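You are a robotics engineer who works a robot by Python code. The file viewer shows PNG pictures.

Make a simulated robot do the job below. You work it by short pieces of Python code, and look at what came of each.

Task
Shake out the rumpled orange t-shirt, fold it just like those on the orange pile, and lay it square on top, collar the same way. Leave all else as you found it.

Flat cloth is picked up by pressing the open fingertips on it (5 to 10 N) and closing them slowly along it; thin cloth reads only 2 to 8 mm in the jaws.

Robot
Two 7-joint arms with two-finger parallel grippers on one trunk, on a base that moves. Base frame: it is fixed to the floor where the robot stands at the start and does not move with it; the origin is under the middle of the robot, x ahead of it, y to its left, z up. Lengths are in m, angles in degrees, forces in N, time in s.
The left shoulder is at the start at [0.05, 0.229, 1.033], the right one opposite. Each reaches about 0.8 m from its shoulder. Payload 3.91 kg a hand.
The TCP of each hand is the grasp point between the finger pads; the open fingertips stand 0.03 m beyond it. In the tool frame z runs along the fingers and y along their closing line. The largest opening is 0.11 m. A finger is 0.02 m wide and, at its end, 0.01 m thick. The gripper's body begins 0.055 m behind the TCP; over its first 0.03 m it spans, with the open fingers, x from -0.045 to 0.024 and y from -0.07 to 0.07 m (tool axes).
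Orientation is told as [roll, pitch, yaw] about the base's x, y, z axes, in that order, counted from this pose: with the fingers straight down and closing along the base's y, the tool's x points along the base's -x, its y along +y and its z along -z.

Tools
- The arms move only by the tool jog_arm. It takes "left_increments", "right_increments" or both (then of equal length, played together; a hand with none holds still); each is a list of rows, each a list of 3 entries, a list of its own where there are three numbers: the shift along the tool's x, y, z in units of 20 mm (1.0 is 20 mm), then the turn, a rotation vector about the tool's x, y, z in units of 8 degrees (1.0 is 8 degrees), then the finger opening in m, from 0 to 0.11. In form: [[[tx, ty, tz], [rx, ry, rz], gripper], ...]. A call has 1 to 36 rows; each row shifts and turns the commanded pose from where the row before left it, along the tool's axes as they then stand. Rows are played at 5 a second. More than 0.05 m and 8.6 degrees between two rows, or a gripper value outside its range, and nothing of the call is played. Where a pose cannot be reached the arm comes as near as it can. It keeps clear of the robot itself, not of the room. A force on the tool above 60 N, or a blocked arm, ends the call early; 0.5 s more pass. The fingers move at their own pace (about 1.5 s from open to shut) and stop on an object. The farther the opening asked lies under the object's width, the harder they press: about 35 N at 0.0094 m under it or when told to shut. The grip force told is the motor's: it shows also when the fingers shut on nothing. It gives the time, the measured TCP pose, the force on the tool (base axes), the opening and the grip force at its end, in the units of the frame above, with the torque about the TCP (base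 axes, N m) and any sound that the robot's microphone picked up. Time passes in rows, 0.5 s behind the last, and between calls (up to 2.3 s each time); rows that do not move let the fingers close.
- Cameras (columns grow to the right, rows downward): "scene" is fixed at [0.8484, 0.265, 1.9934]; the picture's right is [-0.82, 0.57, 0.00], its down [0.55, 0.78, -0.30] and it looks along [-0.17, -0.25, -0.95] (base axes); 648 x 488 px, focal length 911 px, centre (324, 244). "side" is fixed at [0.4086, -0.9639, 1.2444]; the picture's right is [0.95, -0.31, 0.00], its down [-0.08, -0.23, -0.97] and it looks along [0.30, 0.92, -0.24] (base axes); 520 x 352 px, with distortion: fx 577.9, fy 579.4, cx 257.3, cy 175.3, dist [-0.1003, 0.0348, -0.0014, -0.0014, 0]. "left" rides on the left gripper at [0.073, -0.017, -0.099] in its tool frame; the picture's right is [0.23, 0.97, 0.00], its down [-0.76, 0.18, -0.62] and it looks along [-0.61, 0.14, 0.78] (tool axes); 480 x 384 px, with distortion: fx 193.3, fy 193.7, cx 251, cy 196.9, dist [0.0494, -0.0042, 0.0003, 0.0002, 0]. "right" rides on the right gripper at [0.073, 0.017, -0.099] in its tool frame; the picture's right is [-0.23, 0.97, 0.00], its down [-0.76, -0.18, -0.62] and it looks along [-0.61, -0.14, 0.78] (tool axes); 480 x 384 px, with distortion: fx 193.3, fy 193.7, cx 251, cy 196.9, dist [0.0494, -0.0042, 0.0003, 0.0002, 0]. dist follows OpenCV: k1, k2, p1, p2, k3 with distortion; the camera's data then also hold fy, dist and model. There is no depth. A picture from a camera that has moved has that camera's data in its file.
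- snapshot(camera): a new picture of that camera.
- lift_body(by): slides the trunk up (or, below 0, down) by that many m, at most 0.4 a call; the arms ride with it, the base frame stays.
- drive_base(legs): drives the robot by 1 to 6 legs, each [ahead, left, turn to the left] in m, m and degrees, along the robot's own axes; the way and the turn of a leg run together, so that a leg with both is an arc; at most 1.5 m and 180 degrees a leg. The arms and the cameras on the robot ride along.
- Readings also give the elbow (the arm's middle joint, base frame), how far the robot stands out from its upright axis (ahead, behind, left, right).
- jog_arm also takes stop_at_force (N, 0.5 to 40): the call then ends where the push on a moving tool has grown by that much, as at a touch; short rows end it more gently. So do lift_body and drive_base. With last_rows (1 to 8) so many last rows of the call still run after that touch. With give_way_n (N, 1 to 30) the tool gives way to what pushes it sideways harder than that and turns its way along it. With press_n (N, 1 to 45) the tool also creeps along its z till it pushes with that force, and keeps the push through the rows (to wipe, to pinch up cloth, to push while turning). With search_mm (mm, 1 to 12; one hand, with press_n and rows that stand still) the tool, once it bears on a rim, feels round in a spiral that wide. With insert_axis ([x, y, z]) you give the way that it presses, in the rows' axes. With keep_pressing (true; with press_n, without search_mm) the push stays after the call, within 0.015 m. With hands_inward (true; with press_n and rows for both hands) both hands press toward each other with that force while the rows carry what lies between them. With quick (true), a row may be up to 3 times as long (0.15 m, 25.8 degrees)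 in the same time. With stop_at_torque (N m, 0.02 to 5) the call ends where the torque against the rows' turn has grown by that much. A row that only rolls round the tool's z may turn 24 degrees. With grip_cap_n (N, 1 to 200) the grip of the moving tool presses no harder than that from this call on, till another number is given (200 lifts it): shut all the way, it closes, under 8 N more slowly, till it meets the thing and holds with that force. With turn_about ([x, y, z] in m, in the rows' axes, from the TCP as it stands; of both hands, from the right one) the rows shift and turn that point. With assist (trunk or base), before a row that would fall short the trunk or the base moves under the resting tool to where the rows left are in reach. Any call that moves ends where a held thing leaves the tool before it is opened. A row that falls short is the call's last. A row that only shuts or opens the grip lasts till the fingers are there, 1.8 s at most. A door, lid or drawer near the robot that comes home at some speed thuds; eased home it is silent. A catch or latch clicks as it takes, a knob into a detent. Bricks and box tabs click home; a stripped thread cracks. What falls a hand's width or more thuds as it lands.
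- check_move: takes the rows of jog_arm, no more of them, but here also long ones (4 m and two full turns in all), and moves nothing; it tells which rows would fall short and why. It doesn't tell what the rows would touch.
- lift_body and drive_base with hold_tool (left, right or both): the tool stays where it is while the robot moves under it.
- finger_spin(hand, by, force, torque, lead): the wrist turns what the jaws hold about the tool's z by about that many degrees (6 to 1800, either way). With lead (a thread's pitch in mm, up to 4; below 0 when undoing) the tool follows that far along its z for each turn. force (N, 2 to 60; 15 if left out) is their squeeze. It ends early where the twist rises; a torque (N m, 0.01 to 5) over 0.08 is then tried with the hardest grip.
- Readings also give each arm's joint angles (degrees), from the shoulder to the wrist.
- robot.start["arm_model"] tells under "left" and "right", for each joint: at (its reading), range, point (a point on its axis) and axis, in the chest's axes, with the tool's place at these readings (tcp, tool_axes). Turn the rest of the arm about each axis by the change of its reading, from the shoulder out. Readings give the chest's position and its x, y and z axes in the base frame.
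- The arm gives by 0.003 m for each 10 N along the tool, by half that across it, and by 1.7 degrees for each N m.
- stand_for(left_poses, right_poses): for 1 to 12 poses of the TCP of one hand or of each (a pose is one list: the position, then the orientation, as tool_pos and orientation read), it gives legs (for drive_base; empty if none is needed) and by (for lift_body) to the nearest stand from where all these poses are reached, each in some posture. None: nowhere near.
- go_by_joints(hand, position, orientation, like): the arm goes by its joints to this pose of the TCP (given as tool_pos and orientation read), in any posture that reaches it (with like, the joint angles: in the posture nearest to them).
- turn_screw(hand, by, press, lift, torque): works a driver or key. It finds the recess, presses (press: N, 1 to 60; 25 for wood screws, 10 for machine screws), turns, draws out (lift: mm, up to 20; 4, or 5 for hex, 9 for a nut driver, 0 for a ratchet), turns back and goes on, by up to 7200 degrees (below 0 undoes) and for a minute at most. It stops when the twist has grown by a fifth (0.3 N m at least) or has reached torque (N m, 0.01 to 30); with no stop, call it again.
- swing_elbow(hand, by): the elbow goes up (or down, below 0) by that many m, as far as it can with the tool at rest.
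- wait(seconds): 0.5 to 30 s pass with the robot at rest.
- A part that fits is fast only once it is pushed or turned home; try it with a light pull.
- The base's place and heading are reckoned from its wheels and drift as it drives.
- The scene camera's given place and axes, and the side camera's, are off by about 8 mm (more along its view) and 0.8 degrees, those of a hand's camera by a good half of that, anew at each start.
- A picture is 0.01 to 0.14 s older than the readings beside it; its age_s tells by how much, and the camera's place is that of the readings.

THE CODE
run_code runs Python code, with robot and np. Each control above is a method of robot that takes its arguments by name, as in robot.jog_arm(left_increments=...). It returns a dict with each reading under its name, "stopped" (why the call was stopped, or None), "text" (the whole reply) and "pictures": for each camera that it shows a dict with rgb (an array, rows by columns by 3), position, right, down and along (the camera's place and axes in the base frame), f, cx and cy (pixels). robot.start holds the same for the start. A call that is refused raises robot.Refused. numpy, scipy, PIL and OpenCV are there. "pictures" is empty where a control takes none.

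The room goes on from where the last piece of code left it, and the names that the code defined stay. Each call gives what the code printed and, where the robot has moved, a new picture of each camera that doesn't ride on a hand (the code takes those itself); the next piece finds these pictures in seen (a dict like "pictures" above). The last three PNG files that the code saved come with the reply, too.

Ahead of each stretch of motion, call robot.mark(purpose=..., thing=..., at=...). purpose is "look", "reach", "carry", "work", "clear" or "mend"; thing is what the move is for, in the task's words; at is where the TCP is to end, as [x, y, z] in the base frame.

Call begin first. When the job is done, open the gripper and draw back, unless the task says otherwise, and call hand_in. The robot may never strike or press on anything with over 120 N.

Request:
begin()

```text
The code runs in /workdir/runs/start0.
clock: 0.0
left_tool_pos: [0.4744, 0.2444, 0.9858]
left_orientation: [0.0, 0.1, 0.5]
left_wrist_force: [0.0, 0.0, 0.0]
left_torque: [0.0, 0.0, 0.0]
left_grip_width: 0.1099
left_gripper_force: 0.1
left_joint angles: [117.8, 46.9, -102.9, 93.1, 109.3, -96.7, 45.7]
left_elbow: [0.252, 0.4419, 1.134]
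right_tool_pos: [0.4034, -0.1136, 0.9801]
right_orientation: [0.0, 0.0, -0.7]
right_wrist_force: [0.0, 0.0, 0.0]
right_torque: [0.0, 0.0, 0.0]
right_grip_width: 0.1099
right_gripper_force: 0.1
right_joint angles: [109.2, 35.2, -87.5, 106.7, -70.9, 98.3, -106.1]
right_elbow: [0.3, -0.3912, 1.1211]
trunk travel left (down, up): [-0.253, 0.25]
robot x, y, heading: [0.0003, 0.0016, -0.0]
stands out: [0.52, 0.3, 0.51, 0.45]
chest position: [-0.0001, 0.0001, 1.0329]
chest axes: [[1.0, 0.0, 0.0], [0.0, 1.0, 0.0], [0.0, 0.0, 1.0]]
at 0 s; pictures: scene, side
```

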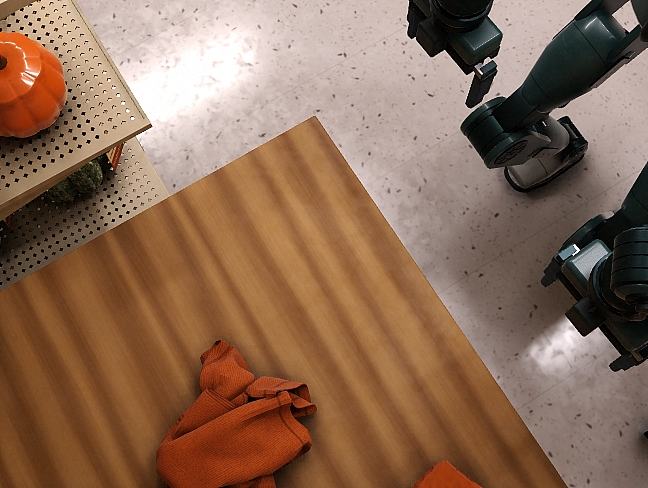

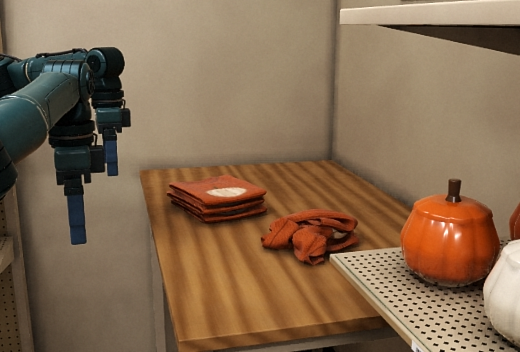

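```python
import numpy as np, cv2, os
from PIL import Image
print(robot.start.keys())
print(robot.start['text'])
print(robot.start['arm_model'])
P={}
for c in ['scene','side','left','right']:
    r=robot.snapshot(camera=c)
    p=r['pictures'][c]
    P[c]=p
    print(c,{k:v for k,v in p.items() if k!='rgb'})
def save(p,name,s=2):
    im=Image.fromarray(p['rgb'] if isinstance(p,dict) else p)
    im=im.resize((im.width*s,im.height*s),Image.LANCZOS); im.save(name)
save(P['left'],'left.png');save(P['right'],'right.png');save(P['side'],'side.png',3)
print(os.getcwd())
```

```text
dict_keys(['stopped', 'text', 'clock', 'left_tool_pos', 'left_orientation', 'left_wrist_force', 'left_torque', 'left_grip_width', 'left_gripper_force', 'left_joint angles', 'left_elbow', 'right_tool_pos', 'right_orientation', 'right_wrist_force', 'right_torque', 'right_grip_width', 'right_gripper_force', 'right_joint angles', 'right_elbow', 'trunk travel left (down, up)', 'robot x, y, heading', 'stands out', 'chest position', 'chest axes', 'pictures', 'arm_model'])
clock: 0.0
left_tool_pos: [0.4744, 0.2444, 0.9858]
left_orientation: [0.0, 0.1, 0.5]
left_wrist_force: [0.0, 0.0, 0.0]
left_torque: [0.0, 0.0, 0.0]
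left_grip_width: 0.1099
left_gripper_force: 0.1
left_joint angles: [117.8, 46.9, -102.9, 93.1, 109.3, -96.7, 45.7]
left_elbow: [0.252, 0.4419, 1.134]
right_tool_pos: [0.4034, -0.1136, 0.9801]
right_orientation: [0.0, 0.0, -0.7]
right_wrist_force: [0.0, 0.0, 0.0]
right_torque: [0.0, 0.0, 0.0]
right_grip_width: 0.1099
right_gripper_force: 0.1
right_joint angles: [109.2, 35.2, -87.5, 106.7, -70.9, 98.3, -106.1]
right_elbow: [0.3, -0.3912, 1.1211]
trunk travel left (down, up): [-0.253, 0.25]
robot x, y, heading: [0.0003, 0.0016, -0.0]
stands out: [0.52, 0.3, 0.51, 0.45]
chest position: [-0.0001, 0.0001, 1.0329]
chest axes: [[1.0, 0.0, 0.0], [0.0, 1.0, 0.0], [0.0, 0.0, 1.0]]
{'left': {'at': [117.82, 46.88, -102.95, 93.11, 109.27, -96.75, 45.75], 'range': [[-66.0, 170.0], [-23.0, 147.0], [-147.0, 147.0], [2.0, 144.0], [-164.0, 164.0], [-115.0, 115.0], [-172.0, 172.0]], 'point': [[0.05, 0.1646, 0.0], [0.05, 0.229, 0.0], [0.1062, 0.2969, 0.0297], [0.2521, 0.442, 0.1016], [0.3321, 0.3882, 0.1193], [0.4749, 0.2444, 0.143], [0.4748, 0.2444, 0.088]], 'axis': [[0.0, -1.0, 0.0], [-0.4667, 0.0, 0.8844], [-0.6045, -0.7299, -0.319], [0.3102, 0.1531, -0.9383], [-0.6999, 0.7047, -0.1164], [-0.7097, -0.7045, 0.002], [0.0022, 0.0006, 1.0]], 'slides': [False, False, False, False, False, False, False], 'tcp': [0.4745, 0.2443, -0.047], 'tool_axes': [[-1.0, -0.0094, 0.0023], [-0.0094, 1.0, -0.0006], [-0.0022, -0.0006, -1.0]]}, 'right': {'at': [109.18, 35.22, -87.5, 106.68, -70.94, 98.28, -106.15], 'range': [[-66.0, 170.0], [-23.0, 147.0], [-147.0, 147.0], [2.0, 144.0], [-164.0, 164.0], [-115.0, 115.0], [-172.0, 172.0]], 'point': [[0.05, -0.1646, 0.0], [0.05, -0.229, 0.0], [0.1218, -0.2826, 0.025], [0.2998, -0.3914, 0.0878], [0.3451, -0.3068, 0.1081], [0.4034, -0.1136, 0.1374], [0.4034, -0.1136,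 0.0824]], 'axis': [[0.0, -1.0, 0.0], [0.3285, 0.0, -0.9445], [0.7716, -0.5766, 0.2684], [-0.352, -0.0357, 0.9353], [0.2859, 0.9474, 0.1437], [-0.9573, 0.289, -0.0002], [0.0001, -0.0003, -1.0]], 'slides': [False, False, False, False, False, False, False], 'tcp': [0.4034, -0.1136, -0.0526], 'tool_axes': [[-0.9999, 0.0114, -0.0001], [0.0114, 0.9999, -0.0003], [0.0001, -0.0003, -1.0]]}}
scene {'position': array([0.8484, 0.265 , 1.9934]), 'right': array([-0.8183,  0.5748,  0.    ]), 'down': array([ 0.548 ,  0.7801, -0.3019]), 'along': array([-0.1735, -0.247 , -0.9533]), 'f': 910.6, 'cx': 324.0, 'cy': 244.0, 'age_s': 0.069}
side {'position': array([ 0.4086, -0.9639,  1.2444]), 'right': array([ 0.9513, -0.3082,  0.    ]), 'down': array([-0.0752, -0.232 , -0.9698]), 'along': array([ 0.2989,  0.9226, -0.2439]), 'f': 577.9, 'cx': 257.3, 'cy': 175.3, 'fy': 579.4, 'dist': array([-0.1003,  0.0348, -0.0014, -0.0014,  0.    ]), 'model': 'radial', 'age_s': 0.091}
left {'position': array([0.4019, 0.2257, 1.0855]), 'right': array([-2.362e-01,  9.717e-01,  9.000e-04]), 'down': array([0.7617, 0.1845, 0.6211]), 'along': array([ 0.6034,  0.1474, -0.7837]), 'f': 193.3, 'cx': 251.0, 'cy': 196.9, 'fy': 193.7, 'dist': array([ 0.0494, -0.0042,  0.0003,  0.0002,  0.    ]), 'model': 'radial', 'age_s': 0.078}
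right {'position': array([ 0.3299, -0.0956,  1.0794]), 'right': array([2.386e-01, 9.711e-01, 6.000e-04]), 'down': array([ 0.7599, -0.187 ,  0.6225]), 'along': array([ 0.6048, -0.1481, -0.7825]), 'f': 193.3, 'cx': 251.0, 'cy': 196.9, 'fy': 193.7, 'dist': array([ 0.0494, -0.0042,  0.0003,  0.0002,  0.    ]), 'model': 'radial', 'age_s': 0.065}
/workdir/runs/start0
at 0 s; pictures: left.png, right.png, side.png
```

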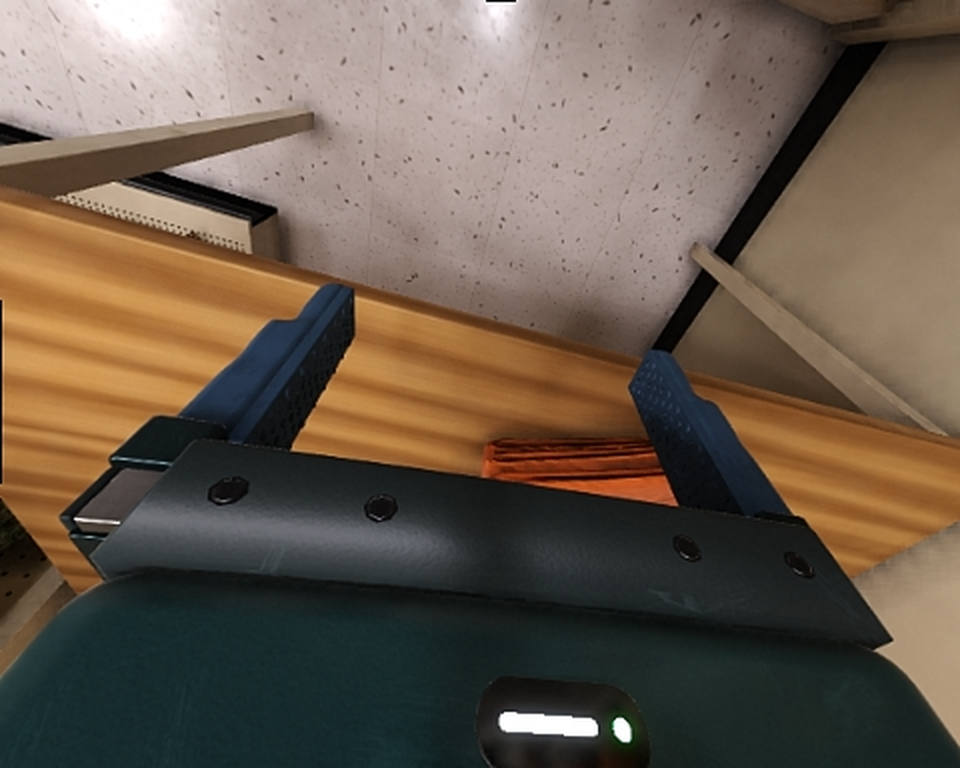

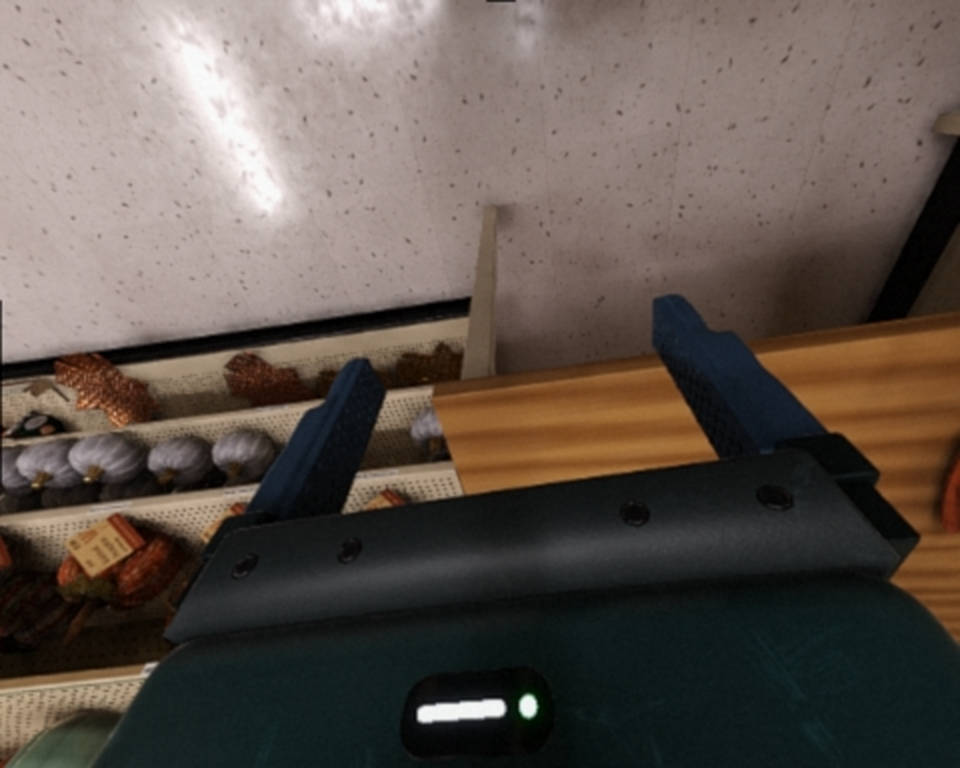

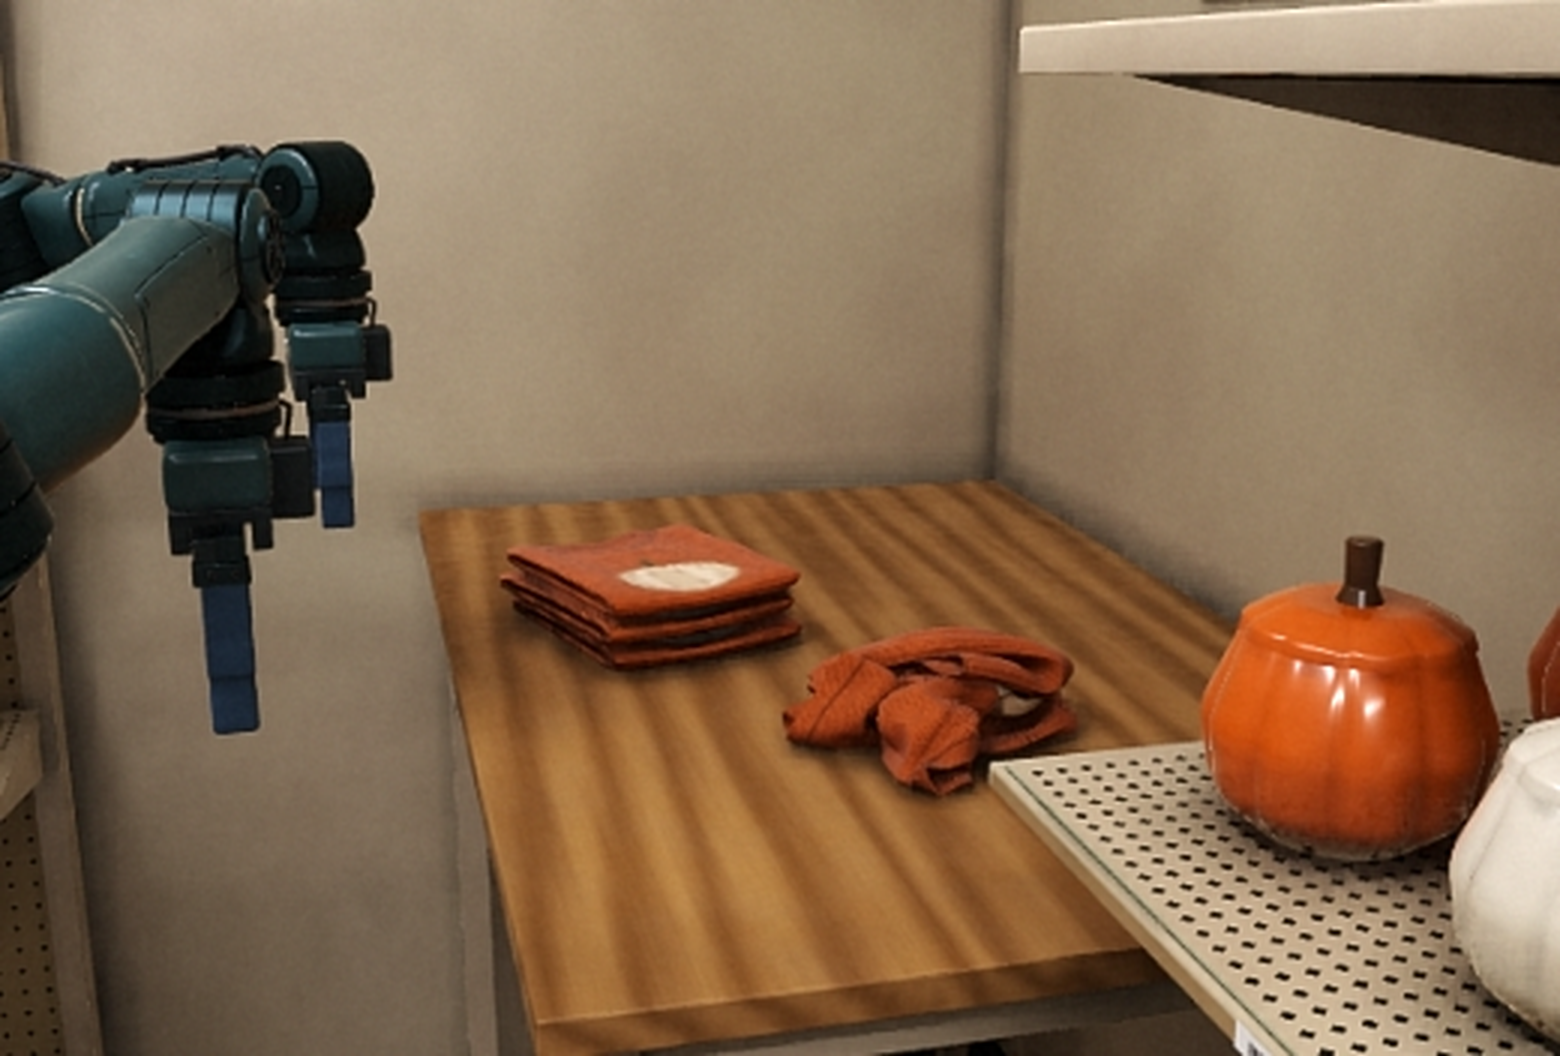

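```python
from scipy.spatial.transform import Rotation as Rot
def KD(p):
    K=np.array([[p['f'],0,p['cx']],[0,p.get('fy',p['f']),p['cy']],[0,0,1.]])
    D=np.array(p.get('dist',[0,0,0,0,0]),float)
    return K,D
def Rc(p):
    R=np.array([p['right'],p['down'],p['along']],float)
    u,s,vt=np.linalg.svd(R); return u@vt
def ray(p,uv):
    K,D=KD(p)
    n=cv2.undistortPoints(np.array([[uv]],float),K,D)[0,0]
    d=Rc(p).T@np.array([n[0],n[1],1.]); return np.array(p['position']),d/np.linalg.norm(d)
def onz(p,uv,z):
    o,d=ray(p,uv); return o+d*(z-o[2])/d[2]
def proj(p,X):
    X=np.atleast_2d(np.array(X,float)); K,D=KD(p)
    c=(X-np.array(p['position']))@Rc(p).T
    x=c[:,0]/c[:,2]; y=c[:,1]/c[:,2]; r2=x*x+y*y
    k=1+D[0]*r2+D[1]*r2*r2+D[4]*r2**3
    xd=x*k+2*D[2]*x*y+D[3]*(r2+2*x*x); yd=y*k+D[2]*(r2+2*y*y)+2*D[3]*x*y
    uv=np.stack([K[0,0]*xd+K[0,2],K[1,1]*yd+K[1,2]],1)
    uv[(c[:,2]<=0.01)|(r2>4.5)]=-1e4
    return uv
def tri(obs):
    A=np.zeros((3,3));b=np.zeros(3);rs=[]
    for p,uv in obs:
        o,d=ray(p,uv);M=np.eye(3)-np.outer(d,d);A+=M;b+=M@o;rs.append((o,M))
    X=np.linalg.solve(A,b)
    return X,[round(float(np.linalg.norm(M@(X-o))),4) for o,M in rs]
np.set_printoptions(precision=4,suppress=True)
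print(tri([(P['scene'],(316,116)),(P['side'],(540/3,1022/3))]))
print(tri([(P['scene'],(316,116)),(P['side'],(540/3,1022/3)),(P['right'],(433/2,394/2))]))
print('shelf corner',tri([(P['scene'],(151,125)),(P['side'],(992/3,765/3))]))
print('shirt tip',tri([(P['scene'],(218,341)),(P['side'],(940/3,790/3))]))
save(P['scene'],'scene.png',2)
```

```text
(array([ 0.5323, -0.2078,  0.8036]), [0.0017, 0.0017])
(array([ 0.5312, -0.2087,  0.8027]), [0.0012, 0.0028, 0.0021])
shelf corner (array([ 0.7446, -0.2659,  0.9345]), [0.0001, 0.0001])
shirt tip (array([ 0.8271, -0.0133,  0.8101]), [0.0028, 0.0028])
at 0 s; pictures: scene.png
```

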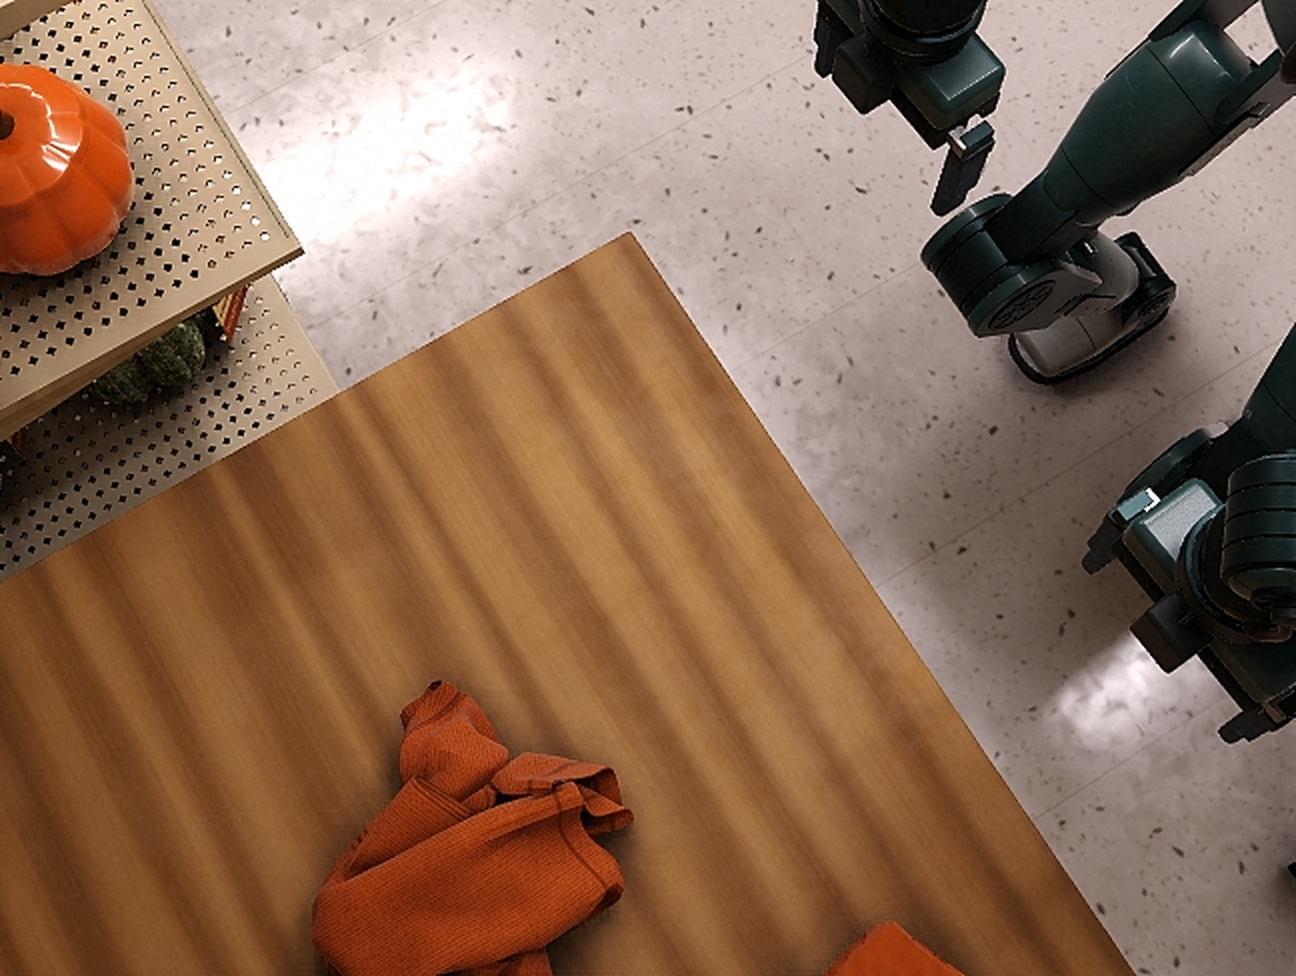

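```python
ZT=0.802
def topview(p,z,x0=0.45,x1=1.35,y0=-0.35,y1=1.05,res=0.001,grid=True,step=0.1):
    xs=np.arange(x1,x0,-res); ys=np.arange(y1,y0,-res)
    XX,YY=np.meshgrid(xs,ys,indexing='ij')
    uv=proj(p,np.stack([XX.ravel(),YY.ravel(),np.full(XX.size,z)],1)).astype(np.float32).reshape(XX.shape+(2,))
    im=cv2.remap(p['rgb'],uv[...,0],uv[...,1],cv2.INTER_CUBIC)
    if grid:
        ov=im.copy()
        for x in np.arange(np.ceil(x0/step)*step,x1,step):
            r=int(round((x1-x)/res)); cv2.line(ov,(0,r),(im.shape[1],r),(0,255,255),1)
        for y in np.arange(np.ceil(y0/step)*step,y1,step):
            c=int(round((y1-y)/res)); cv2.line(ov,(c,0),(c,im.shape[0]),(0,255,255),1)
        im=cv2.addWeighted(ov,0.3,im,0.7,0)
        for x in np.arange(np.ceil(x0/step)*step,x1,step):
            r=int(round((x1-x)/res)); cv2.putText(im,'%.2f'%x,(2,r-2),0,0.45,(255,255,255),1)
        for y in np.arange(np.ceil(y0/step)*step,y1,step):
            c=int(round((y1-y)/res)); cv2.putText(im,'%.2f'%y,(c+2,12),0,0.45,(255,255,255),1)
    return im
Image.fromarray(topview(P['scene'],ZT)).save('t1.png')
Image.fromarray(topview(P['side'],ZT)).save('t2.png')
for uv in [(420,511),(995,481),(540,1022),(1140,950),(1235,622)]:
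    print(uv,onz(P['side'],(uv[0]/3,uv[1]/3),ZT))
# pile
for uv in [(615,668),(802,635),(515,603)]:
    print('pile base',uv,onz(P['side'],(uv[0]/3,uv[1]/3),ZT))
print(tri([(P['scene'],(446,461)),(P['side'],(615/3,607/3))]))
def crop(p,x0,y0,x1,y1,s,name):
    im=Image.fromarray(p['rgb'][y0:y1,x0:x1]); im.resize((im.width*s,im.height*s),Image.BICUBIC).save(name)
crop(P['side'],155,165,375,275,7,'c.png')
```

```text
(420, 511) [0.6073 0.8901 0.802 ]
(995, 481) [1.2649 0.8332 0.802 ]
(540, 1022) [ 0.5343 -0.2059  0.802 ]
(1140, 950) [ 0.8523 -0.2327  0.802 ]
(1235, 622) [1.2265 0.2629 0.802 ]
pile base (615, 668) [0.6912 0.3107 0.802 ]
pile base (802, 635) [0.8596 0.3462 0.802 ]
pile base (515, 603) [0.6465 0.5127 0.802 ]
(array([0.6829, 0.2818, 0.8617]), [0.003, 0.003])
at 0 s; pictures: t1.png, t2.png, c.png
```

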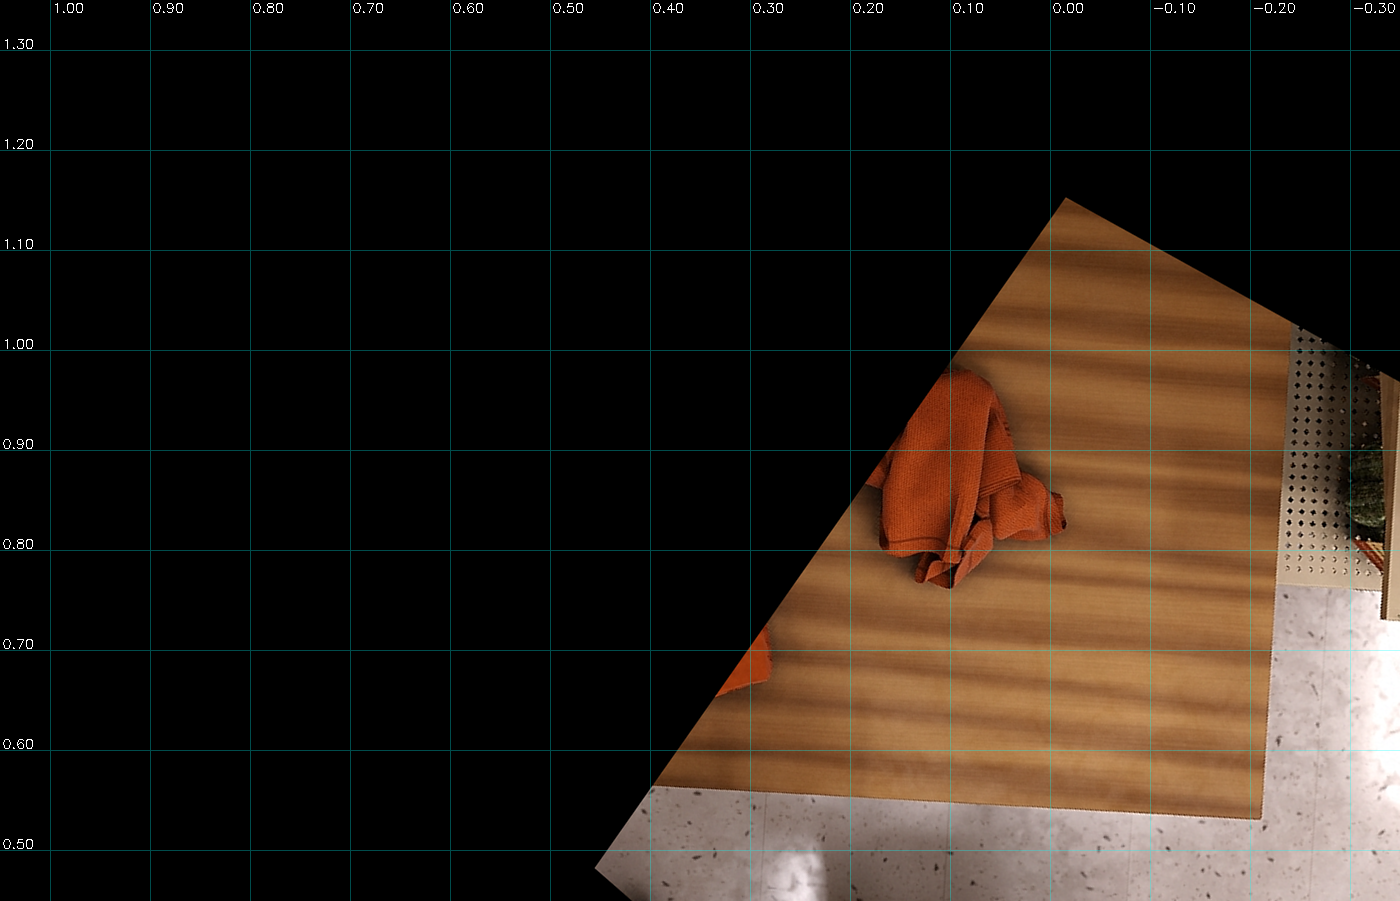

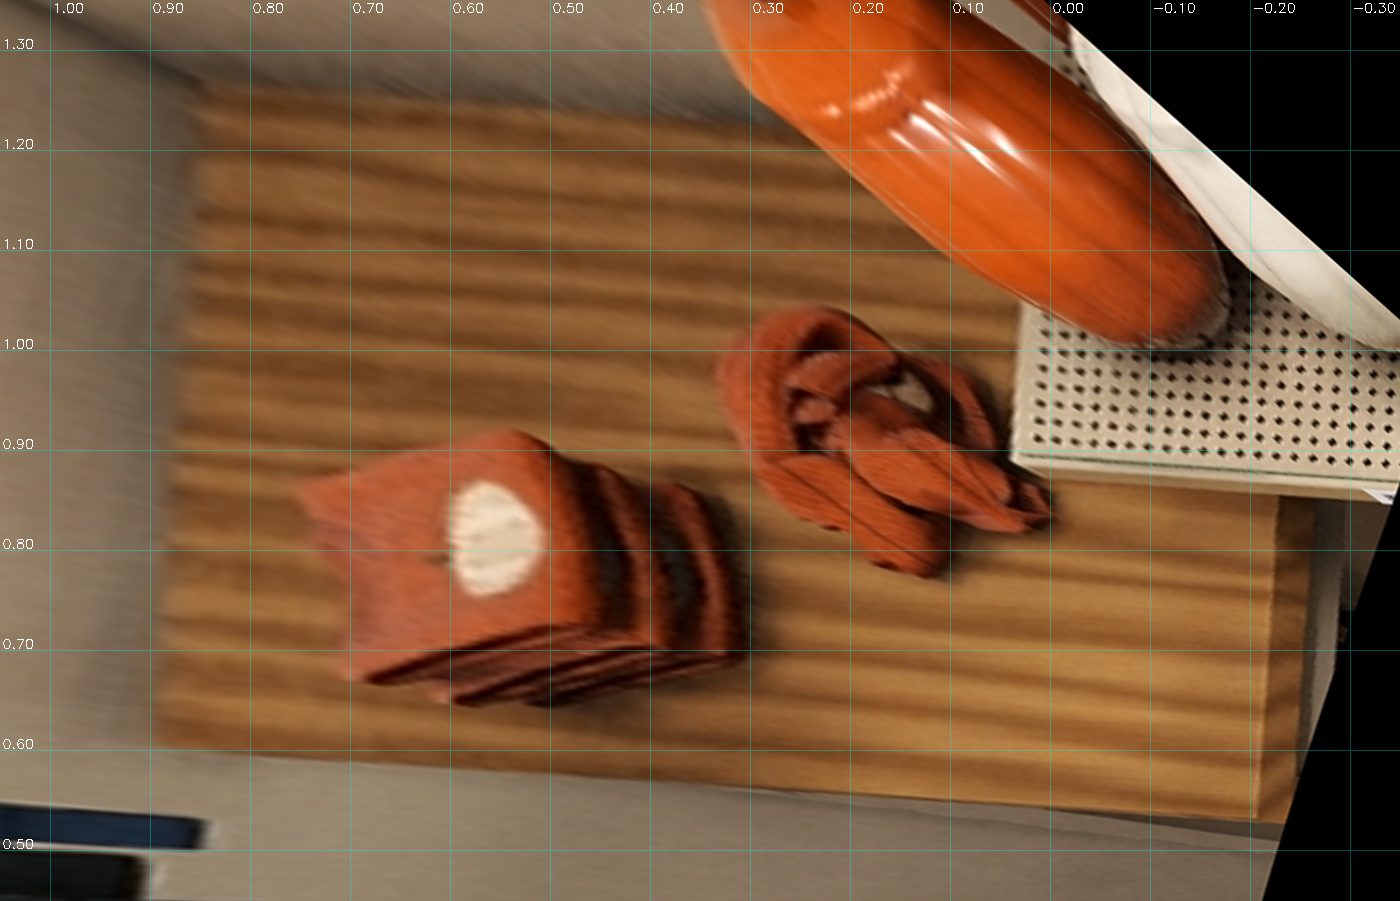

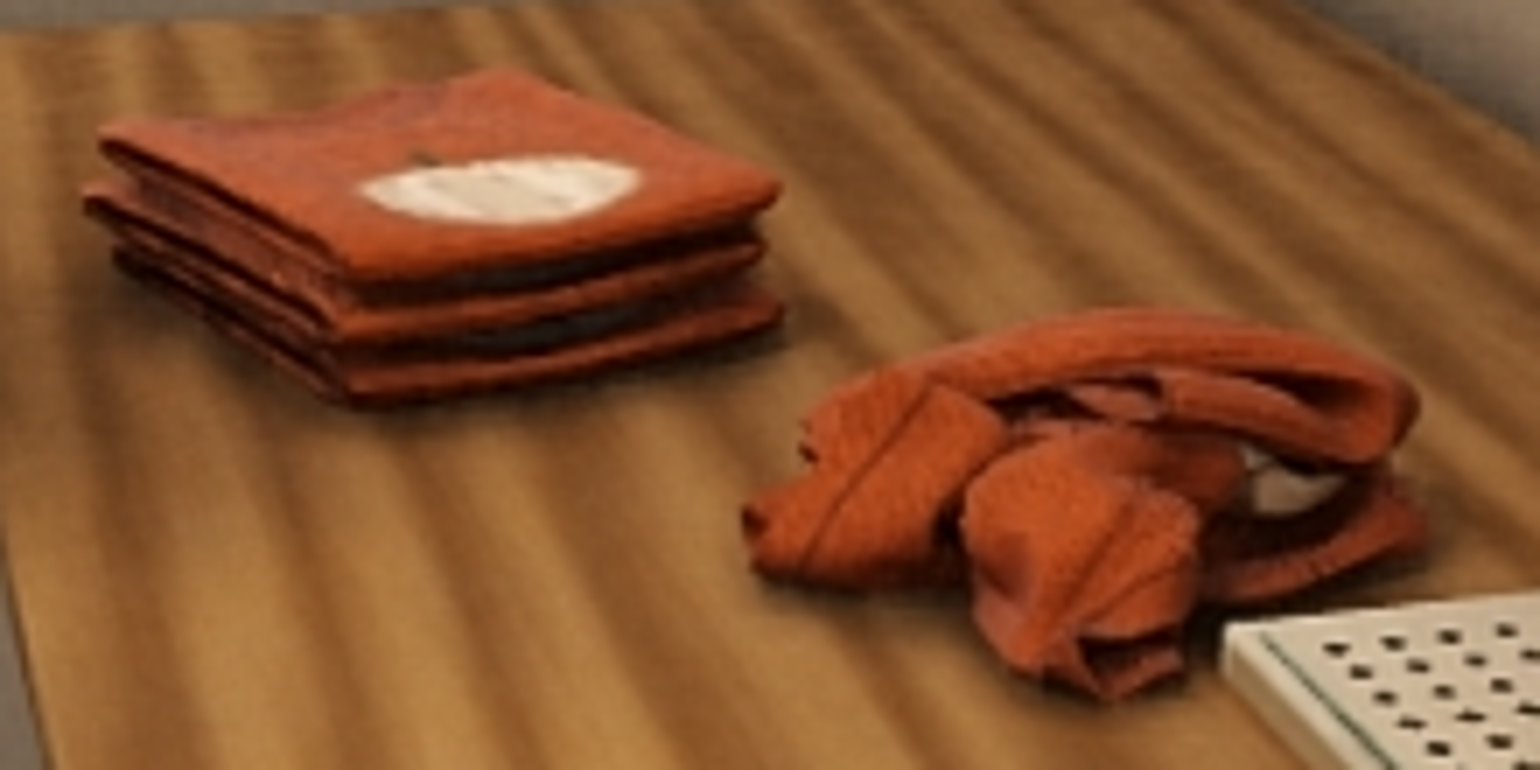

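```python
def snap(c,n=1):
    ims=[]
    for i in range(n):
        r=robot.snapshot(camera=c); p=r['pictures'][c]; ims.append(p['rgb'].astype(float))
    p=dict(p); p['rgb']=np.clip(np.mean(ims,0)+.5,0,255).astype(np.uint8); return p
def enh(a,g=0.7):
    return (255*(a/255.)**g).astype(np.uint8)
def crop(p,x0,y0,x1,y1,s,name,g=1.0):
    im=Image.fromarray(enh(p['rgb'][y0:y1,x0:x1],g)); im.resize((im.width*s,im.height*s),Image.LANCZOS).save(name)
S0=snap('scene',4); D0=snap('side',6)
crop(S0,145,328,330,488,7,'a.png',0.75)
crop(D0,160,168,275,228,12,'b.png',0.65)
crop(D0,252,200,368,272,12,'c.png',0.65)
print(robot.snapshot(camera='side')['text'])
```

```text
taken
at 0 s; pictures: a.png, b.png, c.png
```

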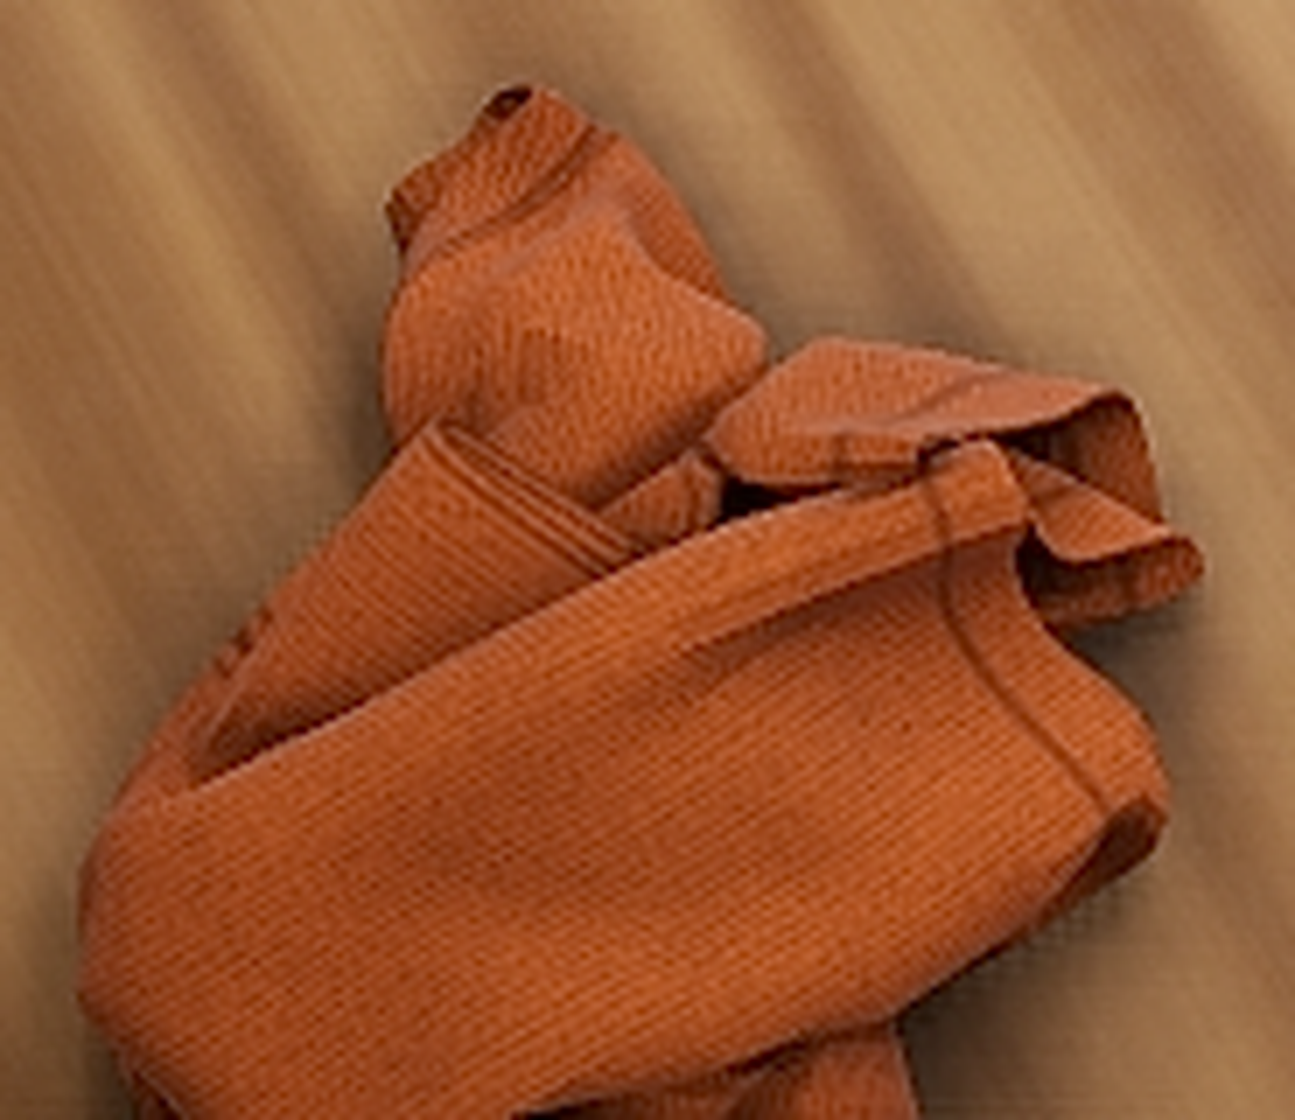

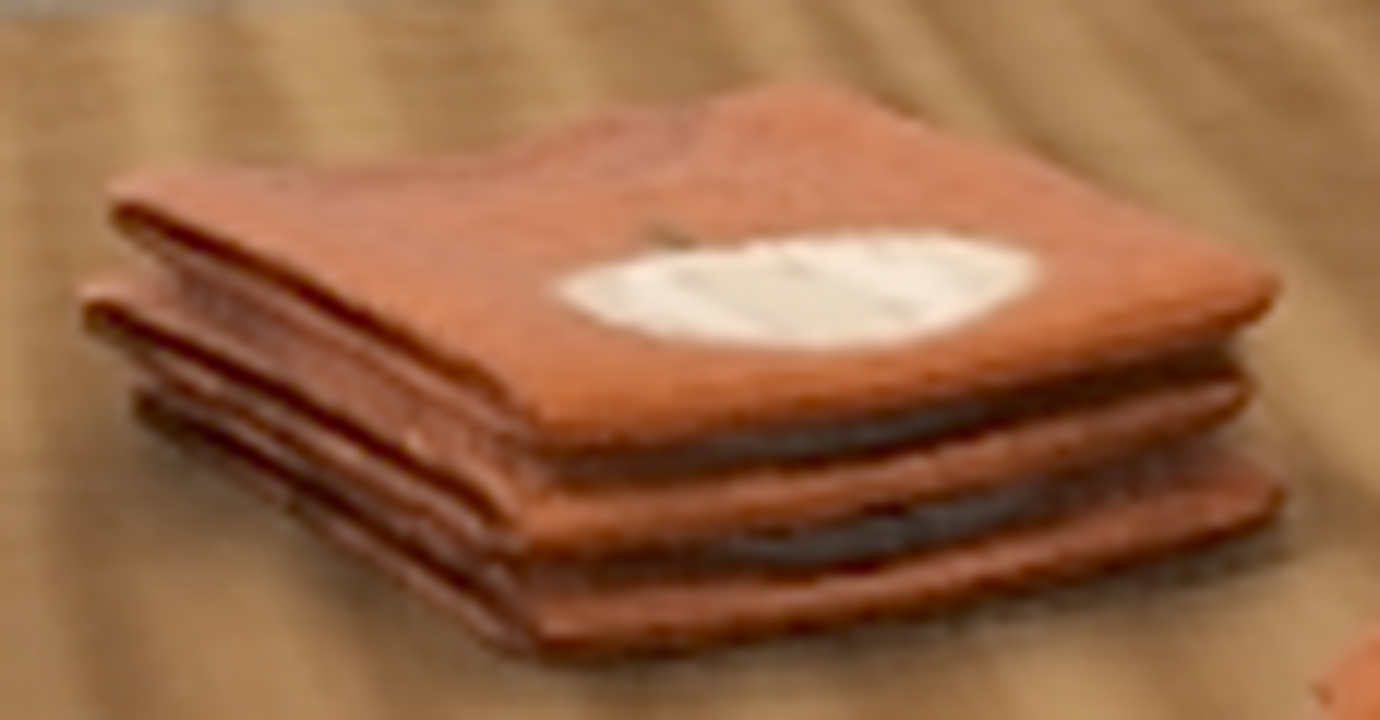

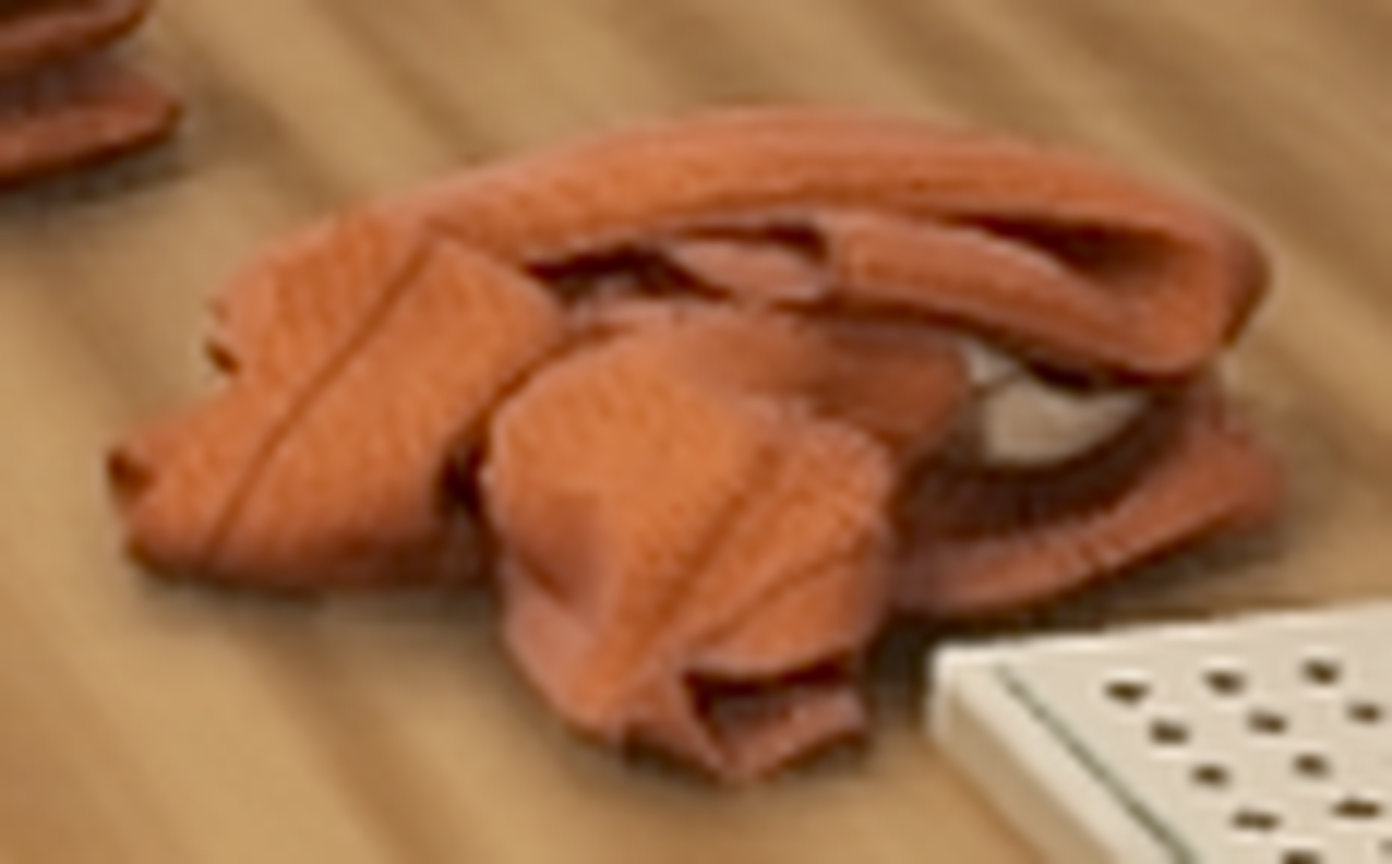

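```python
R0=np.diag([-1.,1,-1])
def o2R(o): return Rot.from_euler('xyz',o,degrees=True).as_matrix()@R0
def R2o(R): return Rot.from_matrix(R@R0.T).as_euler('xyz',degrees=True)
ST=dict(robot.start)
def upd(r,show=True):
    global ST
    for k,v in r.items():
        if k not in('pictures',): ST[k]=v
    if show:
        print('t',r.get('clock'),'stopped:',r.get('stopped'))
        for h in('left','right'):
            if h+'_tool_pos' in r:
                print(' ',h,r[h+'_tool_pos'],r[h+'_orientation'],'F',r[h+'_wrist_force'],'w',r[h+'_grip_width'],'gf',r[h+'_gripper_force'],'elb',r.get(h+'_elbow'))
        for l in r['text'].split('\n'):
            if not any(l.startswith(s) for s in('left_','right_','clock','chest','trunk','stands','robot x')): print('  |',l)
    return r
robot.mark(purpose='reach',thing='rumpled orange t-shirt',at=[0.67,-0.04,1.10])
r=upd(robot.lift_body(by=0.12))
r=upd(robot.drive_base(legs=[[0.26,0.07,0]]))
print(r['text'])
L1=snap('left',3);R1=snap('right',3)
save(np.ascontiguousarray(L1['rgb'][::-1,::-1]),'l.png',3);save(np.ascontiguousarray(R1['rgb'][::-1,::-1]),'r.png',3)
```

```text
t 2.1 stopped: None
  left [0.4745, 0.2445, 1.1048] [-0.1, 0.1, 0.6] F [0.1, 0.0, -0.5] w 0.1099 gf 0.2 elb [0.252, 0.4421, 1.2538]
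  right [0.4038, -0.1136, 1.0991] [0.0, 0.0, -0.7] F [0.1, -0.1, -0.2] w 0.1099 gf 0.1 elb [0.3, -0.391, 1.2398]
t 4.2 stopped: None
  left [0.7297, 0.3169, 1.1053] [0.0, 0.2, 0.5] F [0.0, -0.1, 0.0] w 0.1099 gf 0.1 elb [0.5071, 0.5138, 1.2541]
  right [0.6587, -0.0407, 1.0997] [0.0, 0.0, -0.7] F [0.1, -0.1, -0.2] w 0.1099 gf 0.1 elb [0.5541, -0.3189, 1.2411]
clock: 4.2
left_tool_pos: [0.7297, 0.3169, 1.1053]
left_orientation: [0.0, 0.2, 0.5]
left_wrist_force: [0.0, -0.1, 0.0]
left_torque: [0.0, -0.01, 0.0]
left_grip_width: 0.1099
left_gripper_force: 0.1
left_joint angles: [117.9, 46.8, -103.0, 93.1, 109.3, -96.7, 45.7]
left_elbow: [0.5071, 0.5138, 1.2541]
right_tool_pos: [0.6587, -0.0407, 1.0997]
right_orientation: [0.0, 0.0, -0.7]
right_wrist_force: [0.1, -0.1, -0.2]
right_torque: [0.03, 0.02, 0.0]
right_grip_width: 0.1099
right_gripper_force: 0.1
right_joint angles: [109.4, 35.2, -87.7, 106.6, -70.8, 98.2, -106.2]
right_elbow: [0.5541, -0.3189, 1.2411]
trunk travel left (down, up): [-0.372, 0.131]
robot x, y, heading: [0.2562, 0.0752, -0.1]
stands out: [0.52, 0.3, 0.51, 0.45]
chest position: [0.2554, 0.0728, 1.1522]
chest axes: [[1.0, -0.0004, -0.0005], [0.0004, 1.0, -0.0002], [0.0005, 0.0002, 1.0]]
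at 4 s; pictures: scene, side, l.png, r.png
```

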